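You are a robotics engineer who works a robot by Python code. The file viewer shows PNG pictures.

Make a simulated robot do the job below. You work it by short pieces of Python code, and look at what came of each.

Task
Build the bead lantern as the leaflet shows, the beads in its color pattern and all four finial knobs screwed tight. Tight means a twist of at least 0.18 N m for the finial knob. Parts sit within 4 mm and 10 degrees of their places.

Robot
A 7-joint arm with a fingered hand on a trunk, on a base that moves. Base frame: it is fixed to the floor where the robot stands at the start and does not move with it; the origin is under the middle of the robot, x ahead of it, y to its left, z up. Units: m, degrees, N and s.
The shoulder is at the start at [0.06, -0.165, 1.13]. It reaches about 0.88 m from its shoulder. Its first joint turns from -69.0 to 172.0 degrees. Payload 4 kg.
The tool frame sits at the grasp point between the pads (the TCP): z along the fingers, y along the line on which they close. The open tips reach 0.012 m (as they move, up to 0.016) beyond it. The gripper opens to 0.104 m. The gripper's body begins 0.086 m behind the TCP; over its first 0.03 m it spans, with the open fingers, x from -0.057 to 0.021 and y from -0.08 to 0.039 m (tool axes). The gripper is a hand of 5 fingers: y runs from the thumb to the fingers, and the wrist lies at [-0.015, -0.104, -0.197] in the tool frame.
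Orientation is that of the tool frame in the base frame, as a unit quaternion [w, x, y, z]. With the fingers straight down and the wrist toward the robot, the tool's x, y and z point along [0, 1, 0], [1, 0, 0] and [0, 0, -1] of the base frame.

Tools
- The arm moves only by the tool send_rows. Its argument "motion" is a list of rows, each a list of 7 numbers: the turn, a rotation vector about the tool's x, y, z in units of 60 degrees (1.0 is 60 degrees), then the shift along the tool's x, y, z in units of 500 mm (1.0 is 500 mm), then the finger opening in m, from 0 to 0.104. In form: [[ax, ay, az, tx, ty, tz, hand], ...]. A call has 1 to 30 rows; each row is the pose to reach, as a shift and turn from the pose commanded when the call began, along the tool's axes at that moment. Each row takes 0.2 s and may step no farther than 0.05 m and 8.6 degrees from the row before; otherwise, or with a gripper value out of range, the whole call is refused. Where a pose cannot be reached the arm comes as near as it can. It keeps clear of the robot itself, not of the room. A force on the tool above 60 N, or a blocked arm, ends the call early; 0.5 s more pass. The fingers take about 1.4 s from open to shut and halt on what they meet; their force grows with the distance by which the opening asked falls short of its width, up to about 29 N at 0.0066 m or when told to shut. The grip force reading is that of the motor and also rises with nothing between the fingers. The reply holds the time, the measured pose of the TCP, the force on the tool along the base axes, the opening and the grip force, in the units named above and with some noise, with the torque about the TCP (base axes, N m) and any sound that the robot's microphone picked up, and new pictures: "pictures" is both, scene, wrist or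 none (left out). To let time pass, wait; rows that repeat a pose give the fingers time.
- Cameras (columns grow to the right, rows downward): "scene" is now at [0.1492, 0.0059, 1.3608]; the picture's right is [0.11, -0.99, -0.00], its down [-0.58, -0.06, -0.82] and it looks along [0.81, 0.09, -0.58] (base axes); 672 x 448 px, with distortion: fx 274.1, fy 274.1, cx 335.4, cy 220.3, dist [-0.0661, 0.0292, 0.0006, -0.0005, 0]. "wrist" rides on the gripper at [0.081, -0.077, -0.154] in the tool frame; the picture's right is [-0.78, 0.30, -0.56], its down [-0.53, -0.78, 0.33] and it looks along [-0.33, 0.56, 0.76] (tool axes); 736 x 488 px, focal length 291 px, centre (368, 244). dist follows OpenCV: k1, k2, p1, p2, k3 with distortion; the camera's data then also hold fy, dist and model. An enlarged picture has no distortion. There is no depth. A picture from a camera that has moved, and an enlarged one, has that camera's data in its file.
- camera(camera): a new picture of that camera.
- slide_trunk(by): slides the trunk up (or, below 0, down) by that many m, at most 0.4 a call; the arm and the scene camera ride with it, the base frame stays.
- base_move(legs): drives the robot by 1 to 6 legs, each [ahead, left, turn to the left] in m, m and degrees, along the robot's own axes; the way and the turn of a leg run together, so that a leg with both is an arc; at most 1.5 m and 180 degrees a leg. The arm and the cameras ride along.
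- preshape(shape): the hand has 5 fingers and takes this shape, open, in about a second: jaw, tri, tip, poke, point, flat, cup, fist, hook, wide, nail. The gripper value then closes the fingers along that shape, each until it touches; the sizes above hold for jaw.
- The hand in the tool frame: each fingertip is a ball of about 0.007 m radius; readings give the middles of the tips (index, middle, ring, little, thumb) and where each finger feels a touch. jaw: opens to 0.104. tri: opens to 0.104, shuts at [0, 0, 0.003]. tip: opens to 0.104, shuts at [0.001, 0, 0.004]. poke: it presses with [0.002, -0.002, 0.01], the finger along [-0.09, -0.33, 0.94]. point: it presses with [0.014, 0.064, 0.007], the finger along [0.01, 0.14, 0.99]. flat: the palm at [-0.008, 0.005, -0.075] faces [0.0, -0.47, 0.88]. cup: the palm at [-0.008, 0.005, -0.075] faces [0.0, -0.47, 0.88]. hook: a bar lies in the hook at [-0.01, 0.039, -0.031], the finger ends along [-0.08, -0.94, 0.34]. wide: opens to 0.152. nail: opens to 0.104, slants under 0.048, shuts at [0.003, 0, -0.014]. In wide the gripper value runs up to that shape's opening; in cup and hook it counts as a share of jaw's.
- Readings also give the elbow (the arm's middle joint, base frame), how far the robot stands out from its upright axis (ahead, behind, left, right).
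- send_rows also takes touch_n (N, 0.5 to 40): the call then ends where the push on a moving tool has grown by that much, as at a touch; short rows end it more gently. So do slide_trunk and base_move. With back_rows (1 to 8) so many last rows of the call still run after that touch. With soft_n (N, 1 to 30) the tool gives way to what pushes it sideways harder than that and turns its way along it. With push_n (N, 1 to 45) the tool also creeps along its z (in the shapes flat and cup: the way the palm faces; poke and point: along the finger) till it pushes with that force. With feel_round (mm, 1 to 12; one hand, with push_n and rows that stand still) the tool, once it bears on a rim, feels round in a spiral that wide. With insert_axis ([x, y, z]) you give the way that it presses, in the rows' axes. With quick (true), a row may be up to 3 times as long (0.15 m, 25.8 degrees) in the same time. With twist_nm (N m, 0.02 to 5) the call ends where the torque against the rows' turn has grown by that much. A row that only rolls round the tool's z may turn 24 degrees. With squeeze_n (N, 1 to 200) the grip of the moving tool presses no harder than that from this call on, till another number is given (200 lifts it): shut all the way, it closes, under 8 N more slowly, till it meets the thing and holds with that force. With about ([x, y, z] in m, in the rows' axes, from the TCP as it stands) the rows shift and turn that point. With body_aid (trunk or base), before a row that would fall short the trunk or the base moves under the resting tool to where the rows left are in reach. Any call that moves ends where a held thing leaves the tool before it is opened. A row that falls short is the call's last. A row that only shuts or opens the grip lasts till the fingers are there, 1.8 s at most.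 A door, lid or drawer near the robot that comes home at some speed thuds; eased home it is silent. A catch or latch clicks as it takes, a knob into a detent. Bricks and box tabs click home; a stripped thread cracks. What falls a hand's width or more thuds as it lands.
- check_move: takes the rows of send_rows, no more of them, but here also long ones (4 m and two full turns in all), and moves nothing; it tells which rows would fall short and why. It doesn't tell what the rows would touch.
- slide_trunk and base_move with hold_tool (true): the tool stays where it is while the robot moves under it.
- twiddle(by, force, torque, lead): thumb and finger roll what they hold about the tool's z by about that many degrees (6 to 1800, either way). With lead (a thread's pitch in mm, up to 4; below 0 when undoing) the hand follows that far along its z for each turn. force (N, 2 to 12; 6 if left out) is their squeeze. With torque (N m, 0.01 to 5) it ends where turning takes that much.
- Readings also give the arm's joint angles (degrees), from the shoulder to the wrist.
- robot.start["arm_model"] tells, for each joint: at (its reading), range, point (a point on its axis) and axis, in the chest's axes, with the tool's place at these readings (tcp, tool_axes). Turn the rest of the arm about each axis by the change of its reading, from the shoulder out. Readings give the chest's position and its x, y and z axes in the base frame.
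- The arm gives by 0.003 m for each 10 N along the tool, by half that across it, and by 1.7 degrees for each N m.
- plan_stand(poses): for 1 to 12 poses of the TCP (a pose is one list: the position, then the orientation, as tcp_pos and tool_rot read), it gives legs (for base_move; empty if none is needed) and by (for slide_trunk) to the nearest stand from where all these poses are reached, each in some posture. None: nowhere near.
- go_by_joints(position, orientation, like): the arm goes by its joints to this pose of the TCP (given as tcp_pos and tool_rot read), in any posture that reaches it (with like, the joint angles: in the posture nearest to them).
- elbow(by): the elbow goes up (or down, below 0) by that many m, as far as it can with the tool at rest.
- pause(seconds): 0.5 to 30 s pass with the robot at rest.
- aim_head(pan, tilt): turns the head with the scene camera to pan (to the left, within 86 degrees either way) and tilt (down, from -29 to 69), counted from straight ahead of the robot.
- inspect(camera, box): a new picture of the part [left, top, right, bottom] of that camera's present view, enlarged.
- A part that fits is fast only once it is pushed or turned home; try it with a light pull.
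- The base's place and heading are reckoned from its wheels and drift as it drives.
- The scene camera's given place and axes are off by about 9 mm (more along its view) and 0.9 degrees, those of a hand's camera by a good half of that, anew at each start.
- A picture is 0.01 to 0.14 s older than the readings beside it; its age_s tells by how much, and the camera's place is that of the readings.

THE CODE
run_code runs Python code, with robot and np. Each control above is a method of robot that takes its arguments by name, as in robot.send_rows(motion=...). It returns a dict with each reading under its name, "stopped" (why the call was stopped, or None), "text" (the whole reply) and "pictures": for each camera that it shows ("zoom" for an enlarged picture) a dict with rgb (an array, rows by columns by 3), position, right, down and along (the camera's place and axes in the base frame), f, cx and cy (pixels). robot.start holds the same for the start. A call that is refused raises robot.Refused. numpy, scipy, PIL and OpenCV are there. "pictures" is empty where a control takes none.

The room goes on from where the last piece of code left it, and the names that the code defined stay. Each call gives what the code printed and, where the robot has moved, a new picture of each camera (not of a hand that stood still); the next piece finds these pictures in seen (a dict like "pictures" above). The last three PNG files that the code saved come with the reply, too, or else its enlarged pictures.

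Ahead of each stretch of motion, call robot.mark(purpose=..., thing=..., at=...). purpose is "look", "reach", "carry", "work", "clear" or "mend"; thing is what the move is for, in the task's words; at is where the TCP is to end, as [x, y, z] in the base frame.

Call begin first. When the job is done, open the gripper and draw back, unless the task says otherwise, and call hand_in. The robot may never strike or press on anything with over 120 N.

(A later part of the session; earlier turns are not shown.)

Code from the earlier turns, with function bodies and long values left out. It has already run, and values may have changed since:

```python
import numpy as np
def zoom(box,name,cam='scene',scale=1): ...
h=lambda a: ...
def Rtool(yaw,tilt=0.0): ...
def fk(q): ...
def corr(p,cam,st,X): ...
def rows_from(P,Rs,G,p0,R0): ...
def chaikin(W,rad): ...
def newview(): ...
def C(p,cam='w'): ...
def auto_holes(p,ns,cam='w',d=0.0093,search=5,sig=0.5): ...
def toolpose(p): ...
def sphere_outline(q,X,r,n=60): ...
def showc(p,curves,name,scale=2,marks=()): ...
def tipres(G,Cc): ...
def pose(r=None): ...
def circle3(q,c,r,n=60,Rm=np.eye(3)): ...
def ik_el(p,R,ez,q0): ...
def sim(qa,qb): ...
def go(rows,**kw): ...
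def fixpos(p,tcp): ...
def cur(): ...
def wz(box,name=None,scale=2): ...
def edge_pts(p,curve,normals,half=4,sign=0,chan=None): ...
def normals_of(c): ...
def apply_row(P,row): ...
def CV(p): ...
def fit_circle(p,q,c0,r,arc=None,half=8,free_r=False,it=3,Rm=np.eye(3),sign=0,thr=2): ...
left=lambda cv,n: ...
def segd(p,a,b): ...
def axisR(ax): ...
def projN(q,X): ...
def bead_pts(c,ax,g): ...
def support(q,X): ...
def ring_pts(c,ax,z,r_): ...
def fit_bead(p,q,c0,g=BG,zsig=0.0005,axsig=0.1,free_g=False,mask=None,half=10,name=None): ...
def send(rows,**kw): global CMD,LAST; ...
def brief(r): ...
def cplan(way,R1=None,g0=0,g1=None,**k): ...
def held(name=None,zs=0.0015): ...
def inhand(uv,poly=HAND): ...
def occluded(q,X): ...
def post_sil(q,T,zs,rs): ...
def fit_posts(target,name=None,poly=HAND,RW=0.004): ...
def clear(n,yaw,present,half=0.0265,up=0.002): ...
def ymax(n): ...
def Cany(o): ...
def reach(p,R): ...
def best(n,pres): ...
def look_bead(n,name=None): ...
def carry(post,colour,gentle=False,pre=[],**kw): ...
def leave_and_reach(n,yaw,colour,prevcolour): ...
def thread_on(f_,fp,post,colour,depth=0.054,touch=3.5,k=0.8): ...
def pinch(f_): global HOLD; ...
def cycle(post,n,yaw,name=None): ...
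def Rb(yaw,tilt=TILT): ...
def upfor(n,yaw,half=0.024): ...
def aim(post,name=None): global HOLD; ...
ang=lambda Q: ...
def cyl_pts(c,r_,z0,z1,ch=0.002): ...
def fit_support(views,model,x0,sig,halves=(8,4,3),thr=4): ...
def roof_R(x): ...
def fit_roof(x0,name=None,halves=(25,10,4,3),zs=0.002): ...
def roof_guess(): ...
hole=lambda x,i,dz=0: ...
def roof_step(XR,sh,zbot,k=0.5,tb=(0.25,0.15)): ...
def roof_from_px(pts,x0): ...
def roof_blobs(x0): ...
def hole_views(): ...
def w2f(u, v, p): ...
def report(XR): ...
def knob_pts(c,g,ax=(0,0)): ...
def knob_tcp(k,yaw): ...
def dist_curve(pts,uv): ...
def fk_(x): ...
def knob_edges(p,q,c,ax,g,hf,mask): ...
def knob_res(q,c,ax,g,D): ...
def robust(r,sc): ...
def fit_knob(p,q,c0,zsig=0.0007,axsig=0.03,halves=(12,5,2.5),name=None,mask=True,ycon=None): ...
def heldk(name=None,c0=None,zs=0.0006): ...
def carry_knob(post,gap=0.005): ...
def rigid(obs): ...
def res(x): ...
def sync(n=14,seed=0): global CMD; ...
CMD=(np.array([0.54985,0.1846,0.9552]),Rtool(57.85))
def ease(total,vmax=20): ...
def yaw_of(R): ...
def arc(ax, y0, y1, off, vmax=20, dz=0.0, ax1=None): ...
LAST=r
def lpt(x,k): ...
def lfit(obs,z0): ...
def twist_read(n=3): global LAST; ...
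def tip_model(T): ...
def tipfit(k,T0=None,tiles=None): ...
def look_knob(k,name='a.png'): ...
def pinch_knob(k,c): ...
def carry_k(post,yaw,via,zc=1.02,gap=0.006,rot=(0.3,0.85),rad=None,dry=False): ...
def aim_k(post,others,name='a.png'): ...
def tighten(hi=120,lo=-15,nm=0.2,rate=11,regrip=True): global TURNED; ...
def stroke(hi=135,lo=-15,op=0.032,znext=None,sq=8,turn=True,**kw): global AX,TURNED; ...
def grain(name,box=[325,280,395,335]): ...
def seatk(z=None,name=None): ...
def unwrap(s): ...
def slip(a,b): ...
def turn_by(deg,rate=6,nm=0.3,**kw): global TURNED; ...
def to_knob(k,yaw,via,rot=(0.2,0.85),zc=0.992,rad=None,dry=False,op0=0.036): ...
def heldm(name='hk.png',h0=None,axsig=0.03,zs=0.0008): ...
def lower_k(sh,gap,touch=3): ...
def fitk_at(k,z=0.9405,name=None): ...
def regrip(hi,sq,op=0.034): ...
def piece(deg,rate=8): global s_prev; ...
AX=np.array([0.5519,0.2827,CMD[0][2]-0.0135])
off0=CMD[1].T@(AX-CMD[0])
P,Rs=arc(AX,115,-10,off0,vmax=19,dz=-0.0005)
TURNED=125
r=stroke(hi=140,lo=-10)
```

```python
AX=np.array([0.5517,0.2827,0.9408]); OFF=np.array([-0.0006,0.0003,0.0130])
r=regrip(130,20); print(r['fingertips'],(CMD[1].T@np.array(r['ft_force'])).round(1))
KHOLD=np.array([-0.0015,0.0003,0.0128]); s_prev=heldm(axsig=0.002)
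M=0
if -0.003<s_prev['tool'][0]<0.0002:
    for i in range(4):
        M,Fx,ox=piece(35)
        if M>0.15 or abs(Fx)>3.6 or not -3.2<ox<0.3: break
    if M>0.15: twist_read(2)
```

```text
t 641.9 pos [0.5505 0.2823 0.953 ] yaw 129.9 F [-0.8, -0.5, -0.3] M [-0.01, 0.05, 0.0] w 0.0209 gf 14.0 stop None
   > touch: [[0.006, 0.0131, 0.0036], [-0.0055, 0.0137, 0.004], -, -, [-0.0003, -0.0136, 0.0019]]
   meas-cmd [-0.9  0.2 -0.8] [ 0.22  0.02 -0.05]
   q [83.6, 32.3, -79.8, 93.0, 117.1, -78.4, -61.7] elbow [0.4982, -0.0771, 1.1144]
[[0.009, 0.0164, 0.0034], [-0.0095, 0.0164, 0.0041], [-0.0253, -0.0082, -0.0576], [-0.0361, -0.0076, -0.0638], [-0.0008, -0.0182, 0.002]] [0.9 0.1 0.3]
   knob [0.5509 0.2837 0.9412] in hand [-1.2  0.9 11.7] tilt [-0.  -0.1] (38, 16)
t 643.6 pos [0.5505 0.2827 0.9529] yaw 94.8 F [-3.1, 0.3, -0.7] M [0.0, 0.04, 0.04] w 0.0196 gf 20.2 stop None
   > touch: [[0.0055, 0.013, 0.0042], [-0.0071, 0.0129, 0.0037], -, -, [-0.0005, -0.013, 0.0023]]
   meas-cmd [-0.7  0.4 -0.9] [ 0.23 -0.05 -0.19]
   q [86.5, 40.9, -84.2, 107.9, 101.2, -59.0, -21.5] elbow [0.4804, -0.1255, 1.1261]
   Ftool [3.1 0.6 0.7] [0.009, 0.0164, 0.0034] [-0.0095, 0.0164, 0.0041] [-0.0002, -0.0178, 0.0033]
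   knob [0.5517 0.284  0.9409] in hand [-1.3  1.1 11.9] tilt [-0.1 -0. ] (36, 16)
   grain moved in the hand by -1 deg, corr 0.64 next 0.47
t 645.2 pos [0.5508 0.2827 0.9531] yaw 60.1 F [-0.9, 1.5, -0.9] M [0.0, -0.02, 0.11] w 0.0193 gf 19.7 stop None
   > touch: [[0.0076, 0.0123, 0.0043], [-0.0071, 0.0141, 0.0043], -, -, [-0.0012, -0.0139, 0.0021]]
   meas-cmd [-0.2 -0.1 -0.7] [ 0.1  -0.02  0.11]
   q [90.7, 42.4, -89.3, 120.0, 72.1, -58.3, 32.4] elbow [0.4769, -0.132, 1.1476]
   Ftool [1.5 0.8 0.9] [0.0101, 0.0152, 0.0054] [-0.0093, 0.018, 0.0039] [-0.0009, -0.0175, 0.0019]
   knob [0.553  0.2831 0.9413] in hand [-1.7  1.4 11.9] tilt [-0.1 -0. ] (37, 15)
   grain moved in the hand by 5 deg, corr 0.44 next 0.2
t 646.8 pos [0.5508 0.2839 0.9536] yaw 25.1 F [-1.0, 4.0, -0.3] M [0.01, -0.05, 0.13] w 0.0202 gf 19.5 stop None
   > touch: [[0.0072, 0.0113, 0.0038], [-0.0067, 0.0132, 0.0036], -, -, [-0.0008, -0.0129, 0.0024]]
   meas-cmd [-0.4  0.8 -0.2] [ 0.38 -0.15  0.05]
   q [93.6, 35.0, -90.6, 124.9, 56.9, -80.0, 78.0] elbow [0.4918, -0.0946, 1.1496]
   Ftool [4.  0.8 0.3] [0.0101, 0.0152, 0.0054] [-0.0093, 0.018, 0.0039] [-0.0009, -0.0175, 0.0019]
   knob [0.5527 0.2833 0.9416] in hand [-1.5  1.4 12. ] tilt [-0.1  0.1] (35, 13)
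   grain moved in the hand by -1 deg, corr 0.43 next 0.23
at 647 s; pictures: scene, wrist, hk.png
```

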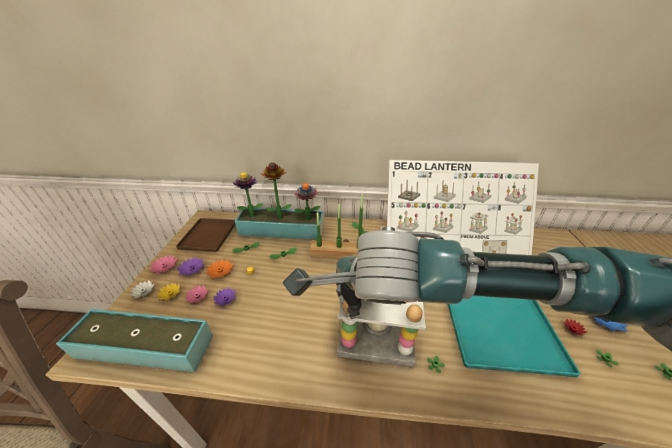

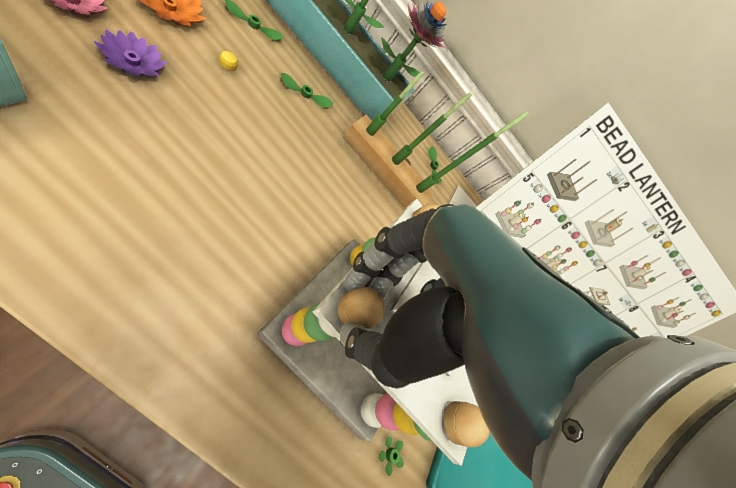

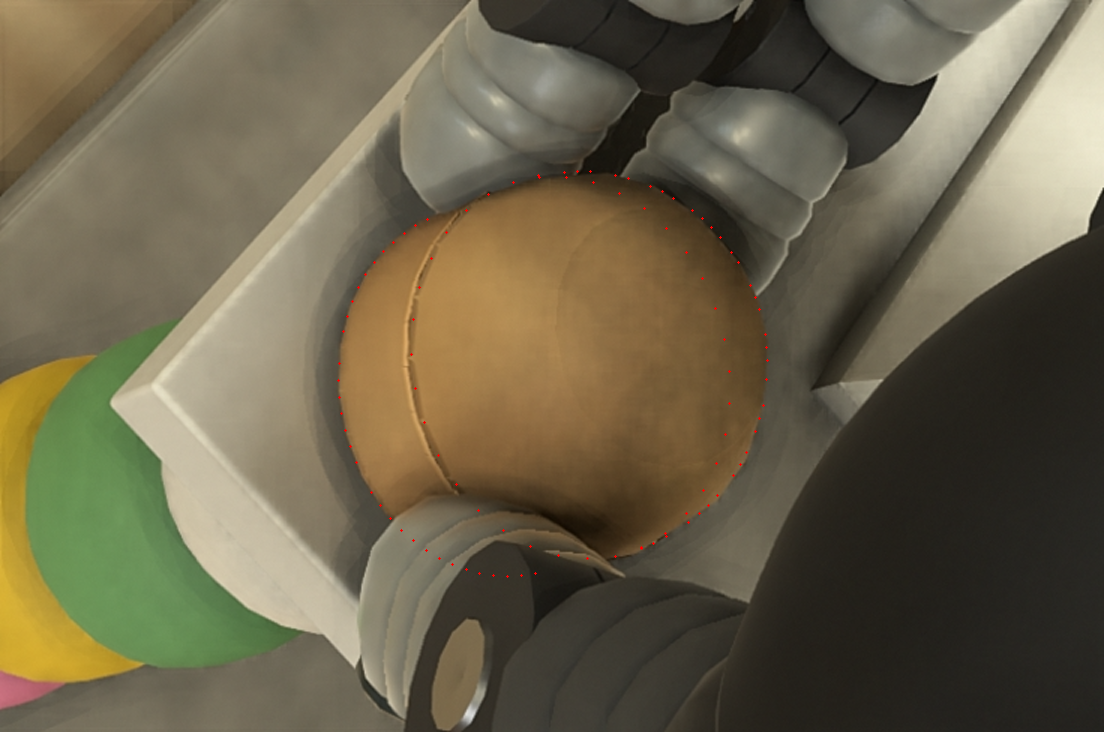

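```python
AX=np.array([0.5523,0.2833,0.9412]); OFF=np.array([-0.0010,0.0004,0.0130])
r=regrip(110,20); print(r['fingertips'],(CMD[1].T@np.array(r['ft_force'])).round(1))
s_prev=heldm(axsig=0.002)
M=0
if -0.003<s_prev['tool'][0]<0.0002:
    for d in (45,30,20):
        M,Fx,ox=piece(d)
        if M>0.2 or abs(Fx)>4 or not -3.2<ox<0.3: break
    if M>0.15: twist_read(2)
```

```text
t 650.9 pos [0.5513 0.281  0.9522] yaw 110.0 F [-1.4, 0.4, 0.7] M [0.02, 0.01, 0.06] w 0.0192 gf 14.4 stop None
   > touch: [[0.0063, 0.012, 0.0037], [-0.0063, 0.013, 0.0047], -, -, [0.0, -0.0134, 0.0035]]
   meas-cmd [-0.2 -1.6 -2. ] [-0.05  0.32  0.01]
   q [85.1, 37.5, -81.8, 101.1, 110.6, -66.8, -40.8] elbow [0.4868, -0.1095, 1.1207]
[[0.0094, 0.0158, 0.0046], [-0.0099, 0.0173, 0.0041], [-0.0247, -0.0057, -0.0618], [-0.0362, -0.0076, -0.0669], [-0.0014, -0.018, 0.0025]] [ 1.2  0.9 -0.7]
   knob [0.552  0.2824 0.94  ] in hand [-1.2  1.  12.2] tilt [-0.  -0.1] (42, 16)
t 652.9 pos [0.5504 0.2838 0.9528] yaw 65.0 F [-3.3, 2.0, 0.2] M [0.0, 0.01, 0.2] w 0.0175 gf 19.9 stop None
   > touch: [[0.007, 0.0106, 0.0045], [-0.0067, 0.0141, 0.0039], -, -, [-0.0024, -0.0132, 0.003]]
   meas-cmd [-0.8  0.4 -1.4] [ 0.42 -0.15  0.03]
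   q [91.7, 42.7, -89.5, 118.7, 76.9, -56.2, 25.0] elbow [0.4723, -0.1357, 1.1444]
   Ftool [ 3.8  0.4 -0.2] [0.0102, 0.014, 0.004] [-0.009, 0.0187, 0.0039] [-0.0027, -0.0172, 0.0021]
   knob [0.5531 0.2839 0.9407] in hand [-2.4  1.1 12.1] tilt [-0.1 -0. ] (38, 14)
   grain moved in the hand by 5 deg, corr 0.38 next 0.22
t 654.6 pos [0.5506 0.2857 0.9531] yaw 35.4 F [-3.7, 5.0, -1.0] M [0.0, 0.03, 0.2] w 0.0177 gf 20.3 stop None
   > touch: [[0.0058, 0.0111, 0.0042], [-0.0072, 0.0138, 0.0043], -, -, [0.0035, -0.0118, 0.0028]]
   meas-cmd [-0.8  1.8 -1.1] [ 0.06 -0.09  0.43]
   q [93.8, 37.5, -91.0, 124.1, 59.5, -72.4, 66.3] elbow [0.4857, -0.1096, 1.1556]
   Ftool [ 6.2 -0.2  1. ] [0.0089, 0.0146, 0.0038] [-0.0082, 0.0178, 0.004] [0.0065, -0.0152, 0.0034]
   knob [0.5528 0.2835 0.9409] in hand [-3.   0.5 12.2] tilt [-0.  0.] (27, 12)
   grain moved in the hand by -31 deg, corr 0.37 next 0.2
   twist [0.2, 0.21, 0.11] mean 0.173 F [-2.39, 5.25, 0.08] gf 19.9
at 656 s; pictures: scene, wrist, hk.png
```

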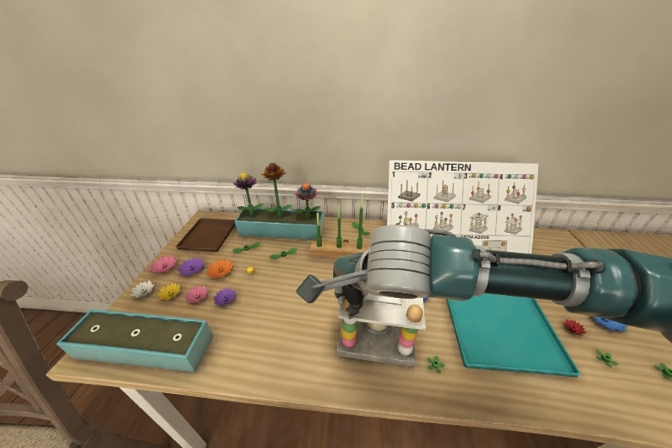

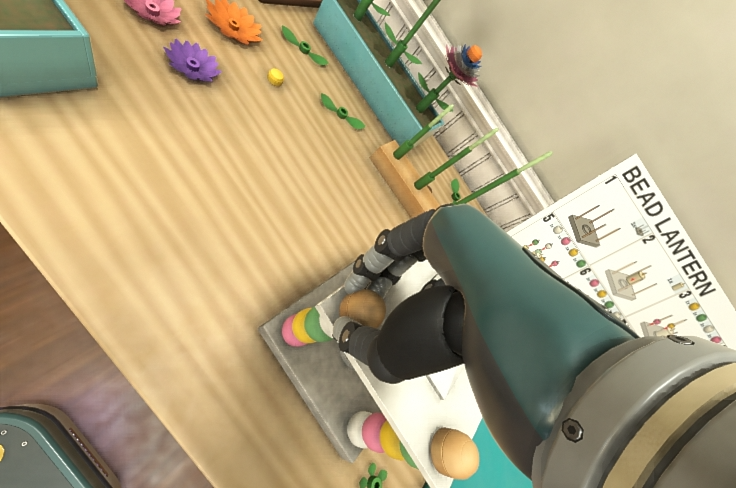

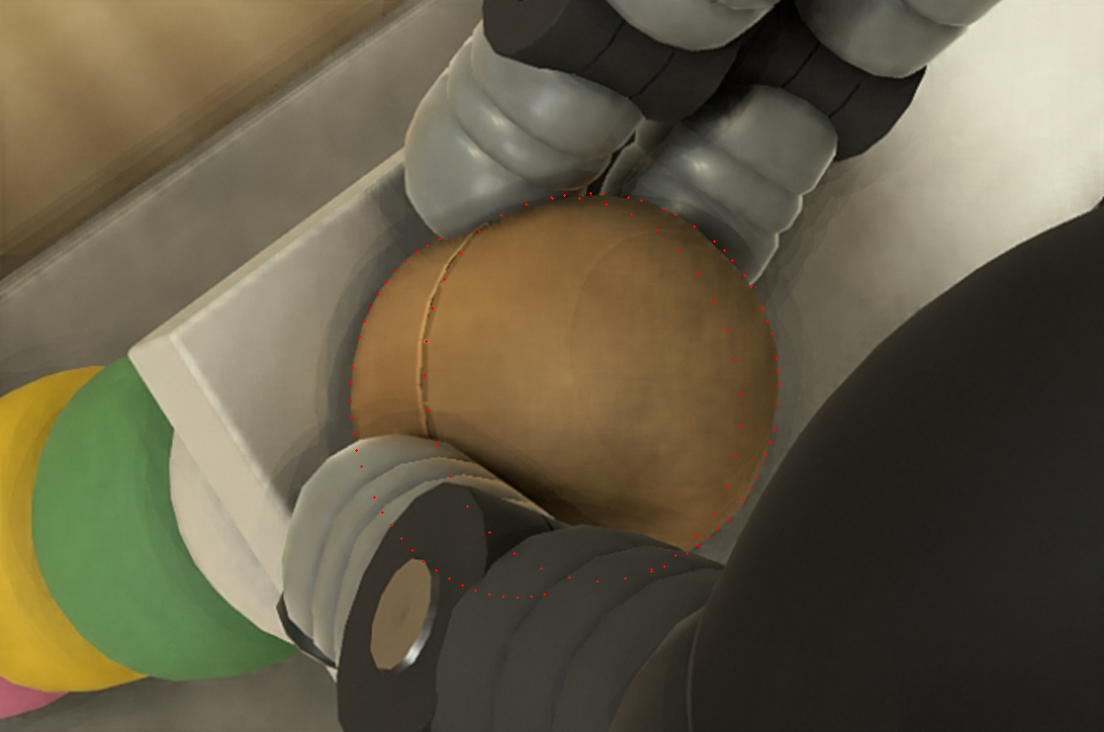

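```python
robot.mark(purpose='mend',thing='finial knob',at=[float(v) for v in CMD[0]])
r=send([[0,0,0,0,0,0,0.035]],squeeze_n=8); print(r['fingertips'])
f_=heldm(h0=np.array([-0.0035,0.0005,0.0124]),axsig=0.003)
gFR=fitk_at('FR') if False else None
print(AX, CMD[0])
```

```text
t 657.6 pos [0.5511 0.2847 0.9538] yaw 35.2 F [-0.7, 0.3, -0.6] M [-0.01, 0.02, 0.04] w 0.0343 gf 0.0 stop None
   > mean force: [-0.78, 1.64, -1.02]
   meas-cmd [-0.3  0.8 -0.4] [ 0.16 -0.29  0.21]
[[0.0089, 0.0249, 0.0039], [-0.0083, 0.0247, 0.0039], [-0.0242, -0.0068, -0.0566], [-0.037, -0.0083, -0.0625], [0.0012, -0.0249, 0.0023]]
   knob [0.5534 0.2838 0.9407] in hand [-2.   1.2 13.1] tilt [-0.1  0. ] (38, 13)
[0.5523 0.2833 0.9412] [0.55139876 0.28388972 0.9542    ]
at 658 s; pictures: scene, wrist, hk.png
```

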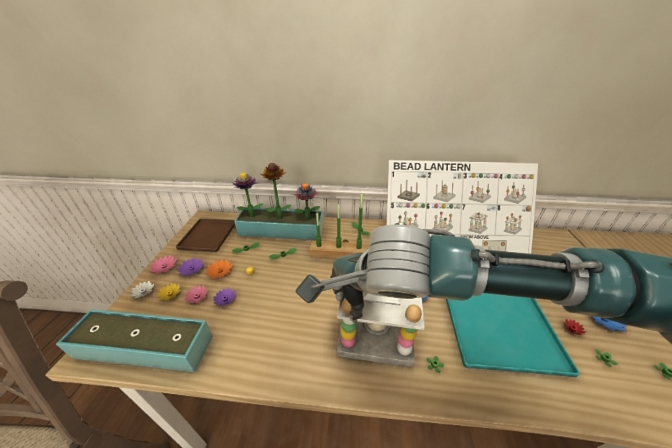

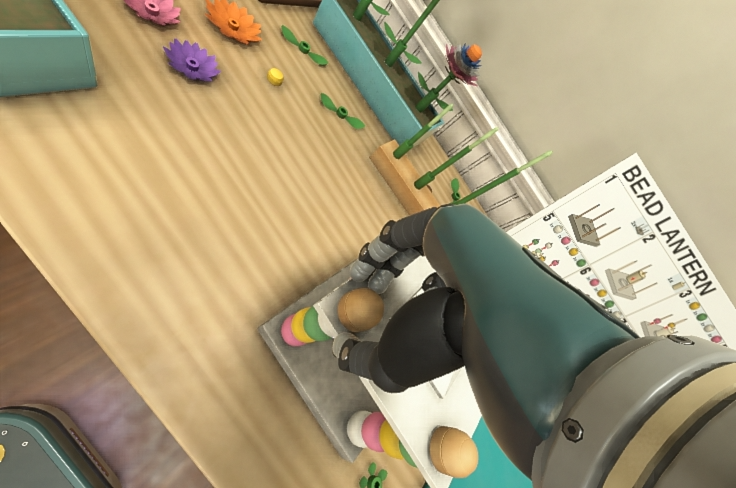

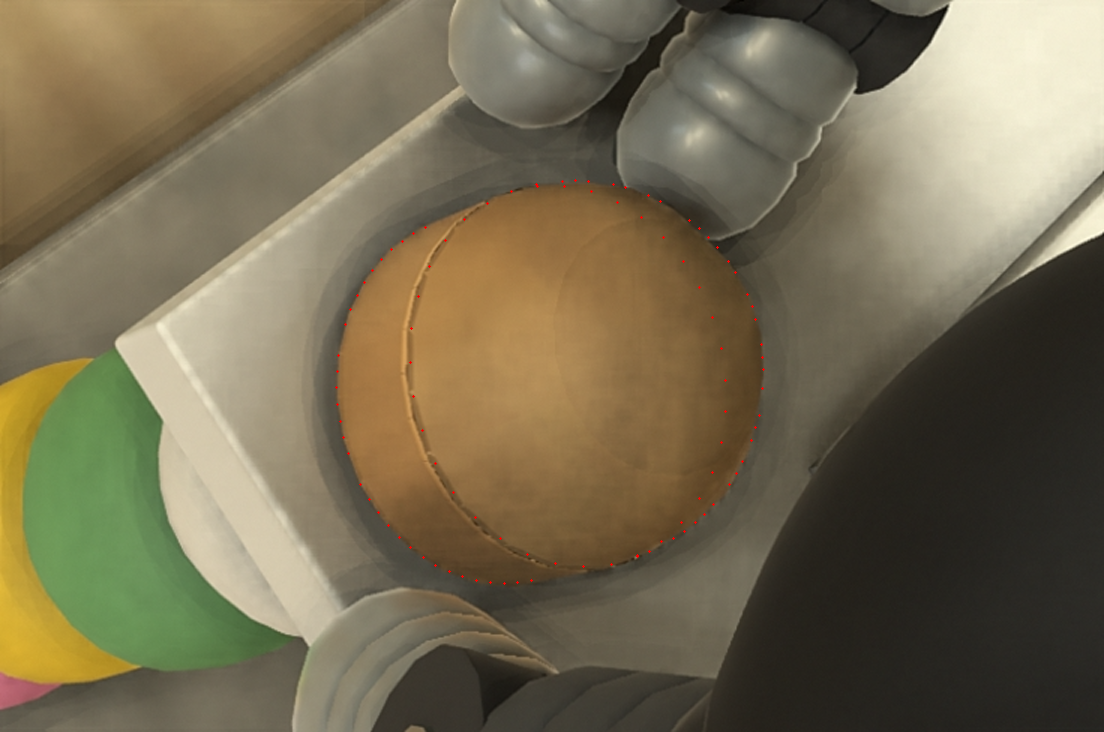

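```python
p0,R0=CMD
OFF=np.array([-0.0003,0.0004,0.0130]); tg=p0+R0@np.array([-0.0014,0.0007,0.0002]); AX=tg+R0@OFF; print(AX)
robot.mark(purpose='work',thing='finial knob',at=[float(v) for v in tg])
r=go(rows_from([tg,tg,tg],[R0]*3,[0.035,0.031,0.0],p0,R0),squeeze_n=22); print(r['fingertips'],(CMD[1].T@np.array(r['ft_force'])).round(1))
s_prev=heldm(axsig=0.002,h0=OFF)
if -0.0016<s_prev['tool'][0]<0.0008:
    r=turn_by(26,rate=6,nm=0.32); twist_read(2)
    s=heldm(axsig=0.002,h0=s_prev['tool']); slip(s_prev,s); print(LAST['fingertips'])
```

```text
[0.55327491 0.2831281  0.941     ]
t 659.5 pos [0.5524 0.2821 0.9527] yaw 35.3 F [-1.6, 0.0, -0.1] M [-0.03, 0.02, 0.0] w 0.0212 gf 22.0 stop None
   > mean force: [-0.29, -0.39, 0.25]
   > touch: [[0.0072, 0.0125, 0.0035], [-0.0071, 0.0135, 0.0032], -, -, [0.0019, -0.0127, 0.0017]]
   meas-cmd [-0.3 -1.1 -1.3] [ 0.16 -0.1   0.27]
   q [93.7, 37.8, -90.8, 124.1, 59.6, -72.4, 66.1] elbow [0.4843, -0.1063, 1.1534]
[[0.009, 0.0166, 0.0042], [-0.0087, 0.0169, 0.0034], [-0.0248, -0.006, -0.0611], [-0.0357, -0.0069, -0.0671], [-0.0001, -0.0184, 0.0017]] [ 0.9 -1.3  0.1]
   knob [0.5531 0.283  0.9402] in hand [ 0.3  1.  12.4] tilt [-0.1  0. ] (38, 14)
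t 661.4 pos [0.5528 0.2818 0.9527] yaw 9.3 F [-2.3, -0.8, 0.7] M [0.06, -0.01, 0.25] w 0.0198 gf 21.7 stop None
   > touch: [[0.0069, 0.0136, 0.0043], [-0.006, 0.012, 0.0038], -, -, [-0.0025, -0.0136, 0.0019]]
   meas-cmd [-0.1 -1.6 -1.3] [0.2  0.14 0.34]
   q [93.6, 29.7, -91.3, 123.2, 56.0, -91.1, 93.8] elbow [0.4999, -0.0644, 1.1574]
   Ftool [-0.4 -2.4 -0.7] [0.0089, 0.0164, 0.0033] [-0.0103, 0.0163, 0.0033] [-0.0029, -0.0168, 0.0022]
   twist [0.25, 0.26, 0.26] mean 0.257 F [-2.09, -2.54, -0.17] gf 22.6
   knob [0.5534 0.2828 0.9399] in hand [ 0.9  0.6 12.8] tilt [-0.1  0.1] (37, 14)
   grain moved in the hand by 15 deg, corr 0.43 next 0.26
[[0.0089, 0.0164, 0.0033], [-0.01, 0.016, 0.0027], [-0.0249, -0.0039, -0.0658], [-0.0375, -0.0053, -0.0712], [-0.003, -0.0185, 0.0021]]
at 662 s; pictures: scene, wrist, hk.png
```

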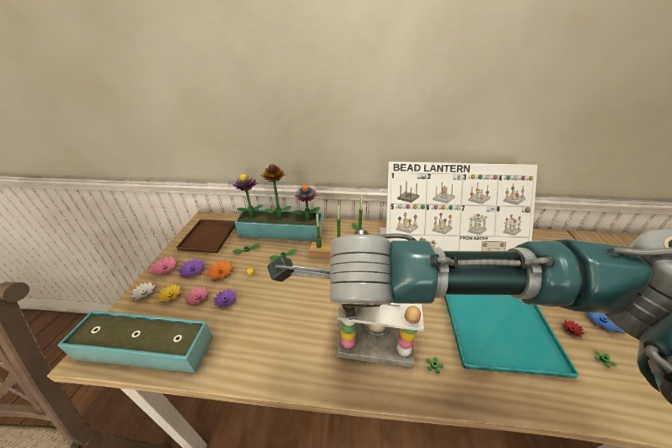

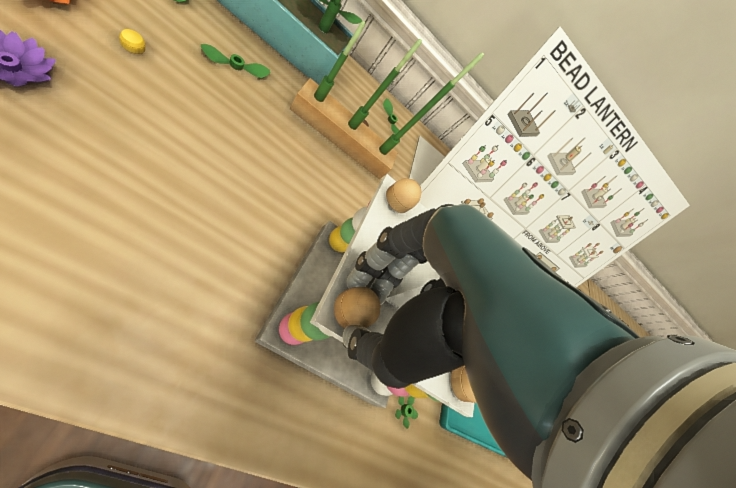

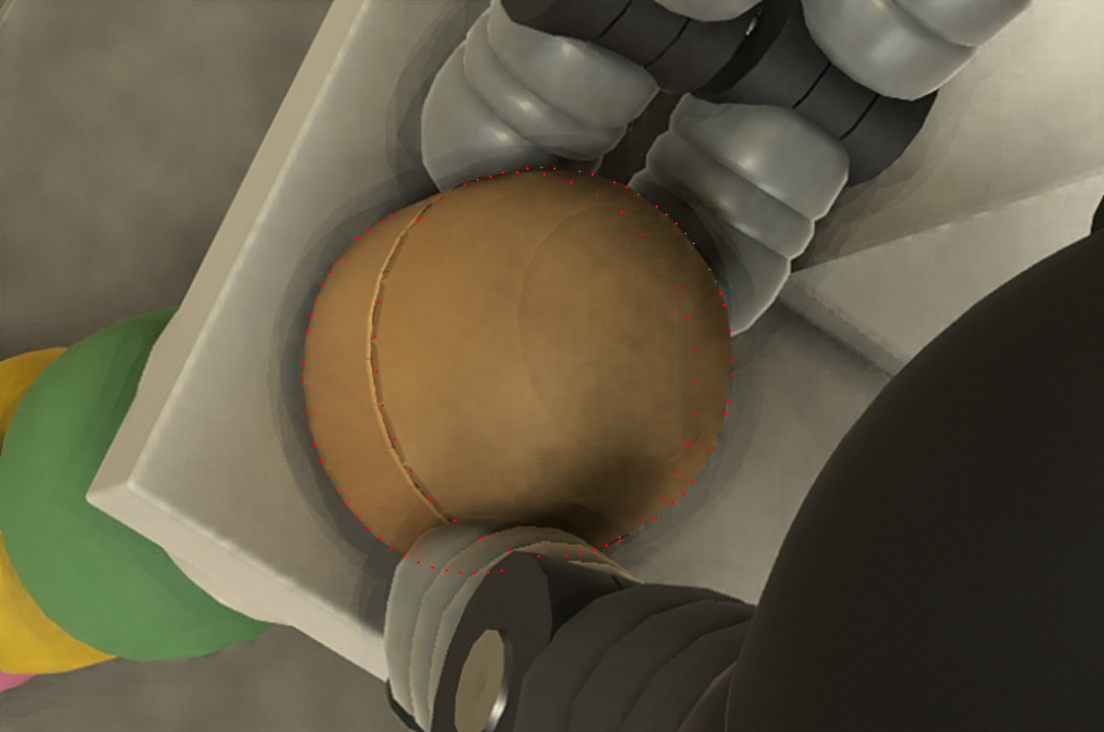

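```python
p0,R0=CMD; tg=np.array([0.47,0.02,1.02])
robot.mark(purpose='clear',thing='finial knob',at=[float(v) for v in tg])
send([[0,0,0,0,0,0,0.036]],squeeze_n=8)
rows=cplan([np.r_[p0[:2],1.02],tg],Rtool(45),0.036,0.09,rad=[0.025],rot=(0.25,0.9),gr=(0.3,0.9),step=0.04)
r=go(rows)
z=zoom([320,240,440,380],'s1.png',scale=2)
z2=zoom([385,160,540,275],'s2.png',scale=2)
```

```text
t 664.0 pos [0.5527 0.2832 0.9541] yaw 8.9 F [-0.1, -0.2, 0.4] M [0.0, -0.03, -0.03] w 0.0372 gf 0.0 stop None
   > mean force: [-0.52, -1.18, -0.57]
   meas-cmd [-0.1 -0.1  0.1] [ 0.07  0.17 -0.14]
t 666.6 pos [0.4701 0.0197 1.0205] yaw 45.2 F [0.3, -0.7, 0.1] M [-0.04, -0.03, -0.01] w 0.0923 gf 0.0 stop None
   meas-cmd [ 0.1 -0.3  0.5] [ 0.14 -0.23  0.2 ]
   q [95.4, 97.2, -75.0, 140.9, 99.0, -66.7, 10.5] elbow [0.2071, -0.3024, 1.1392]
at 667 s; pictures: scene, wrist, s1.png, s2.png
```

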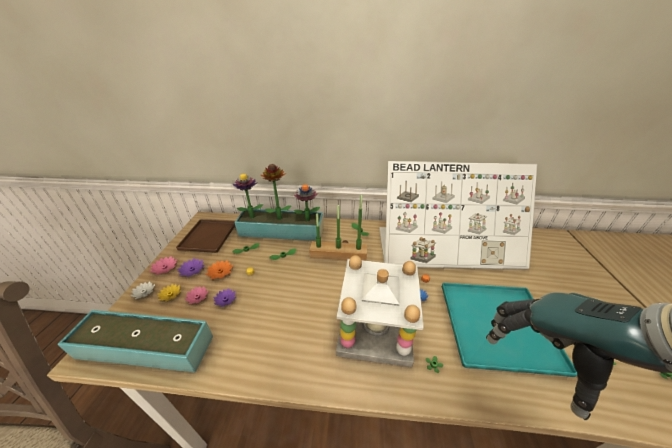

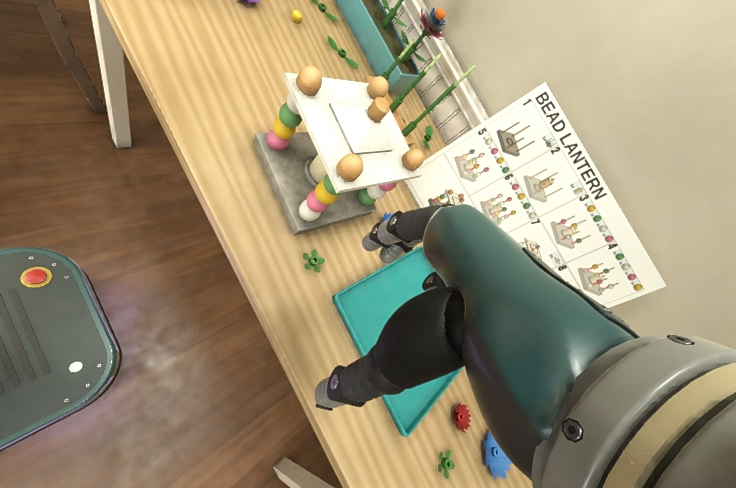

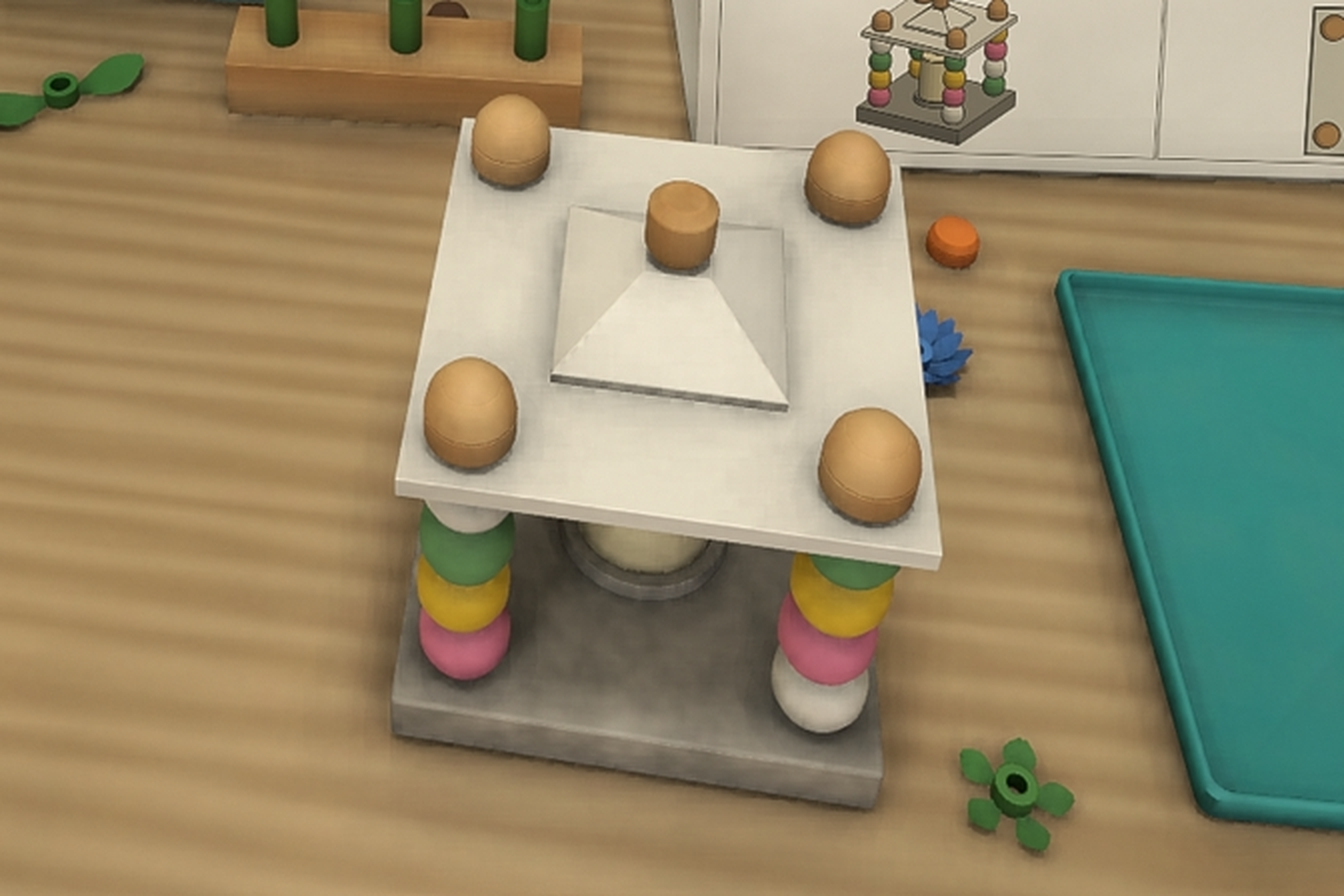

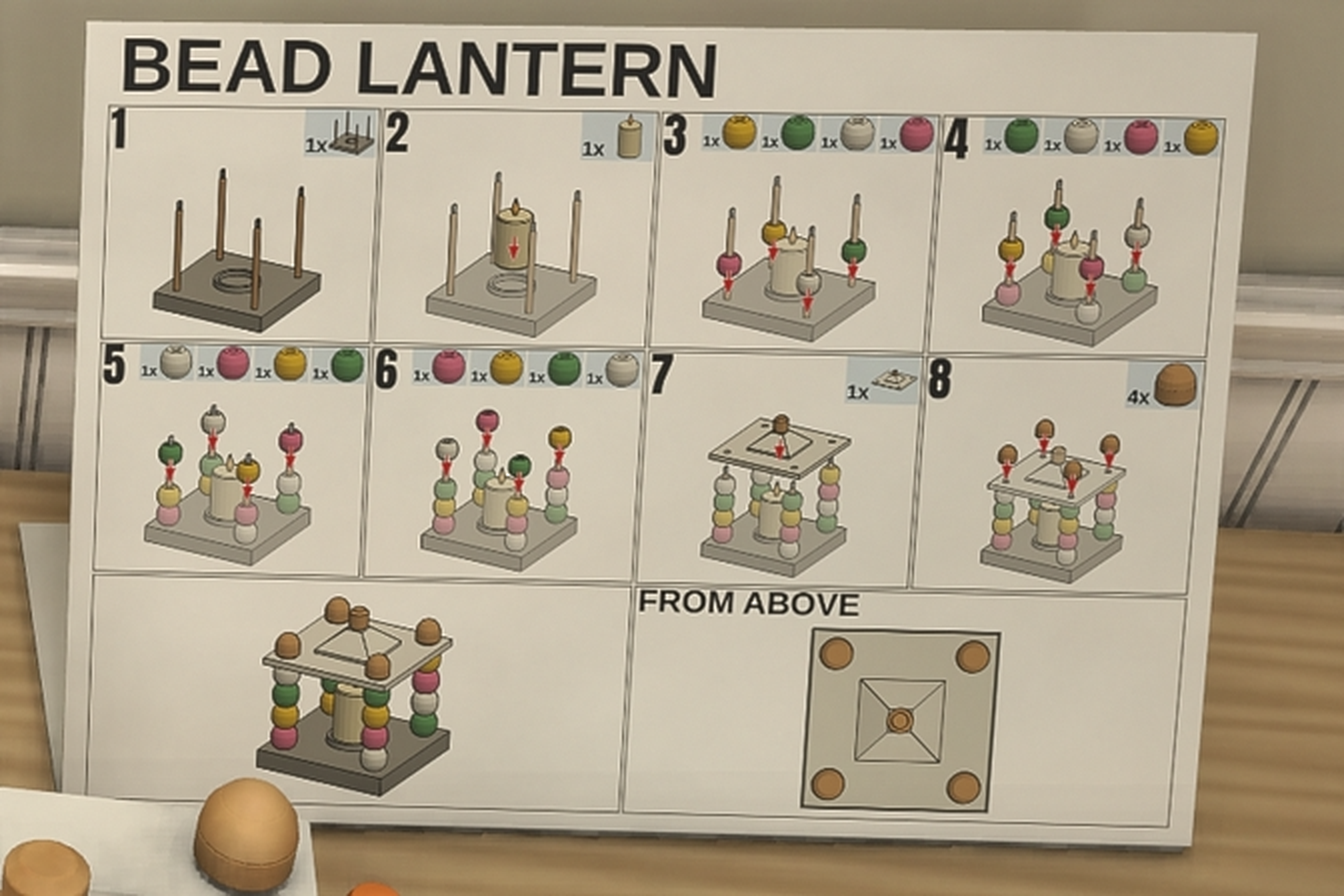

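```python
newview()
pw=wz([245,55,435,245],'w1.png')
G={k:fitk_at(k) for k in ('FL','FR','BR','BL')}
N_=rigid({k:G[k]['c'] for k in G})
cen=np.mean([N_[k] for k in N_],0)
pc=wz([280,140,360,200]); q=C(pc)
showc(pc,[circle3(q,np.r_[cen[:2],0.8234],0.021,80),circle3(q,np.r_[cen[:2],0.8294],0.027,80)],'a.png',scale=1.5)
zc=zoom([355,312,400,342],'s1.png',scale=1.5)
```

```text
knob FL [0.5541 0.284  0.9413] (63, 25)
   knob FR [0.5677 0.1689 0.941 ] (65, 25)
   knob BR [0.684  0.1827 0.9404] (62, 25)
   knob BL [0.6693 0.2973 0.9416] (47, 25)
lantern turned -3.51 centre shift mm [ 12.8 -15.7]
at 667 s; pictures: w1.png, a.png, s1.png
```

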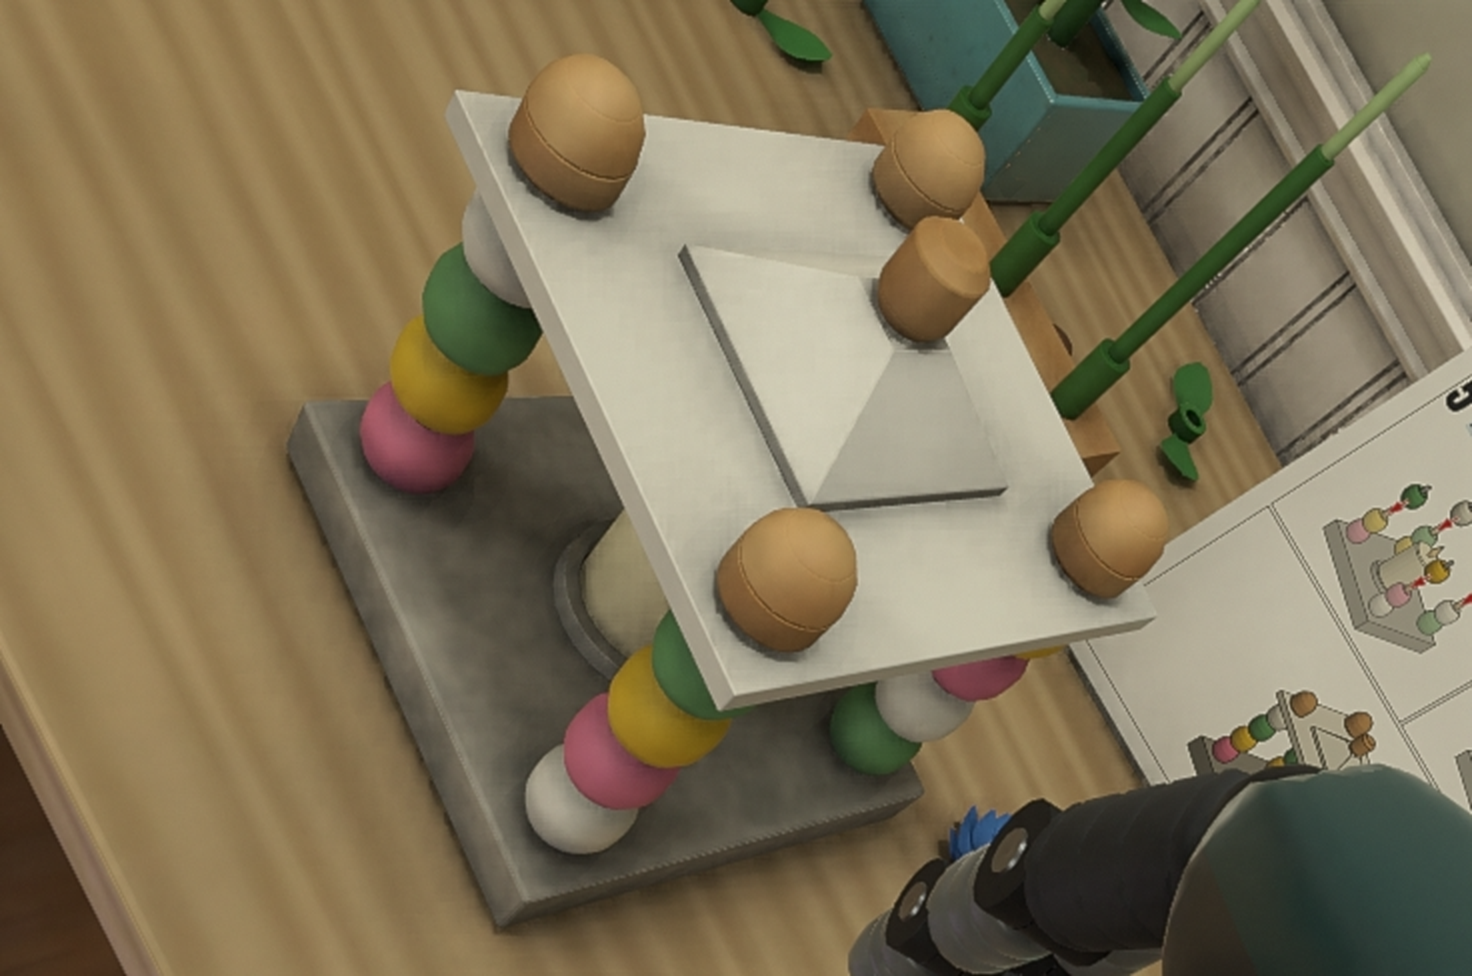

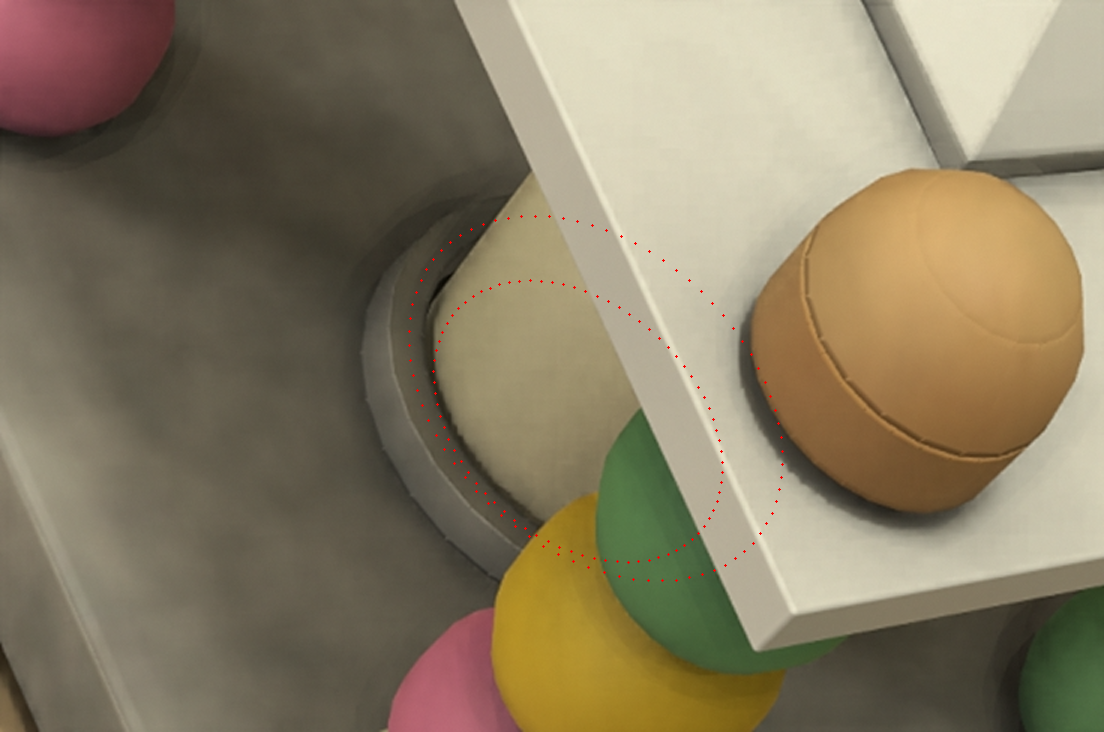

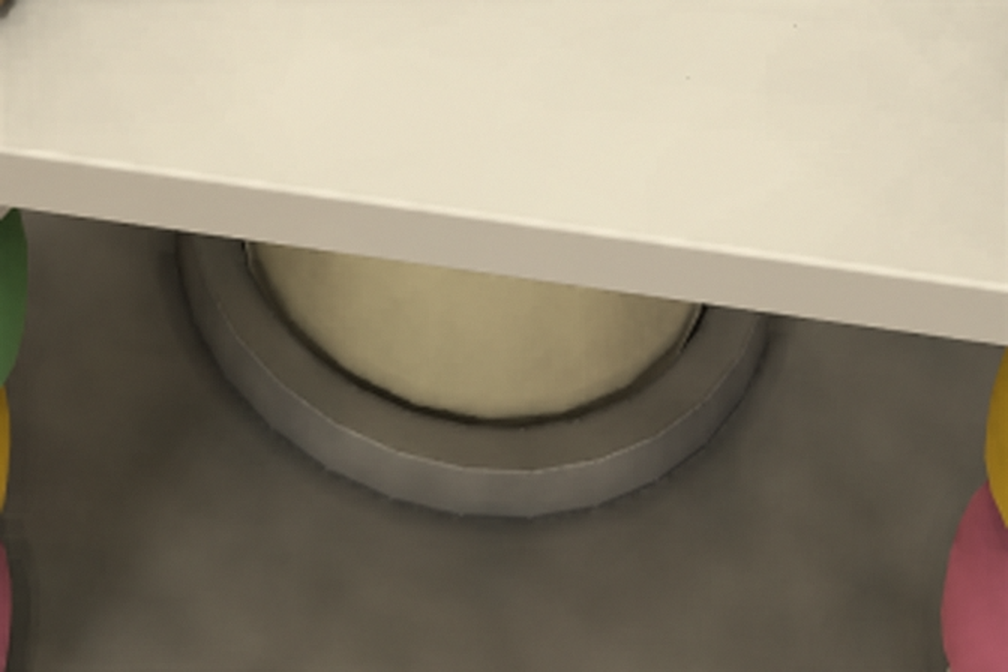

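Request:
hand_in()

```text
Handed in.
```

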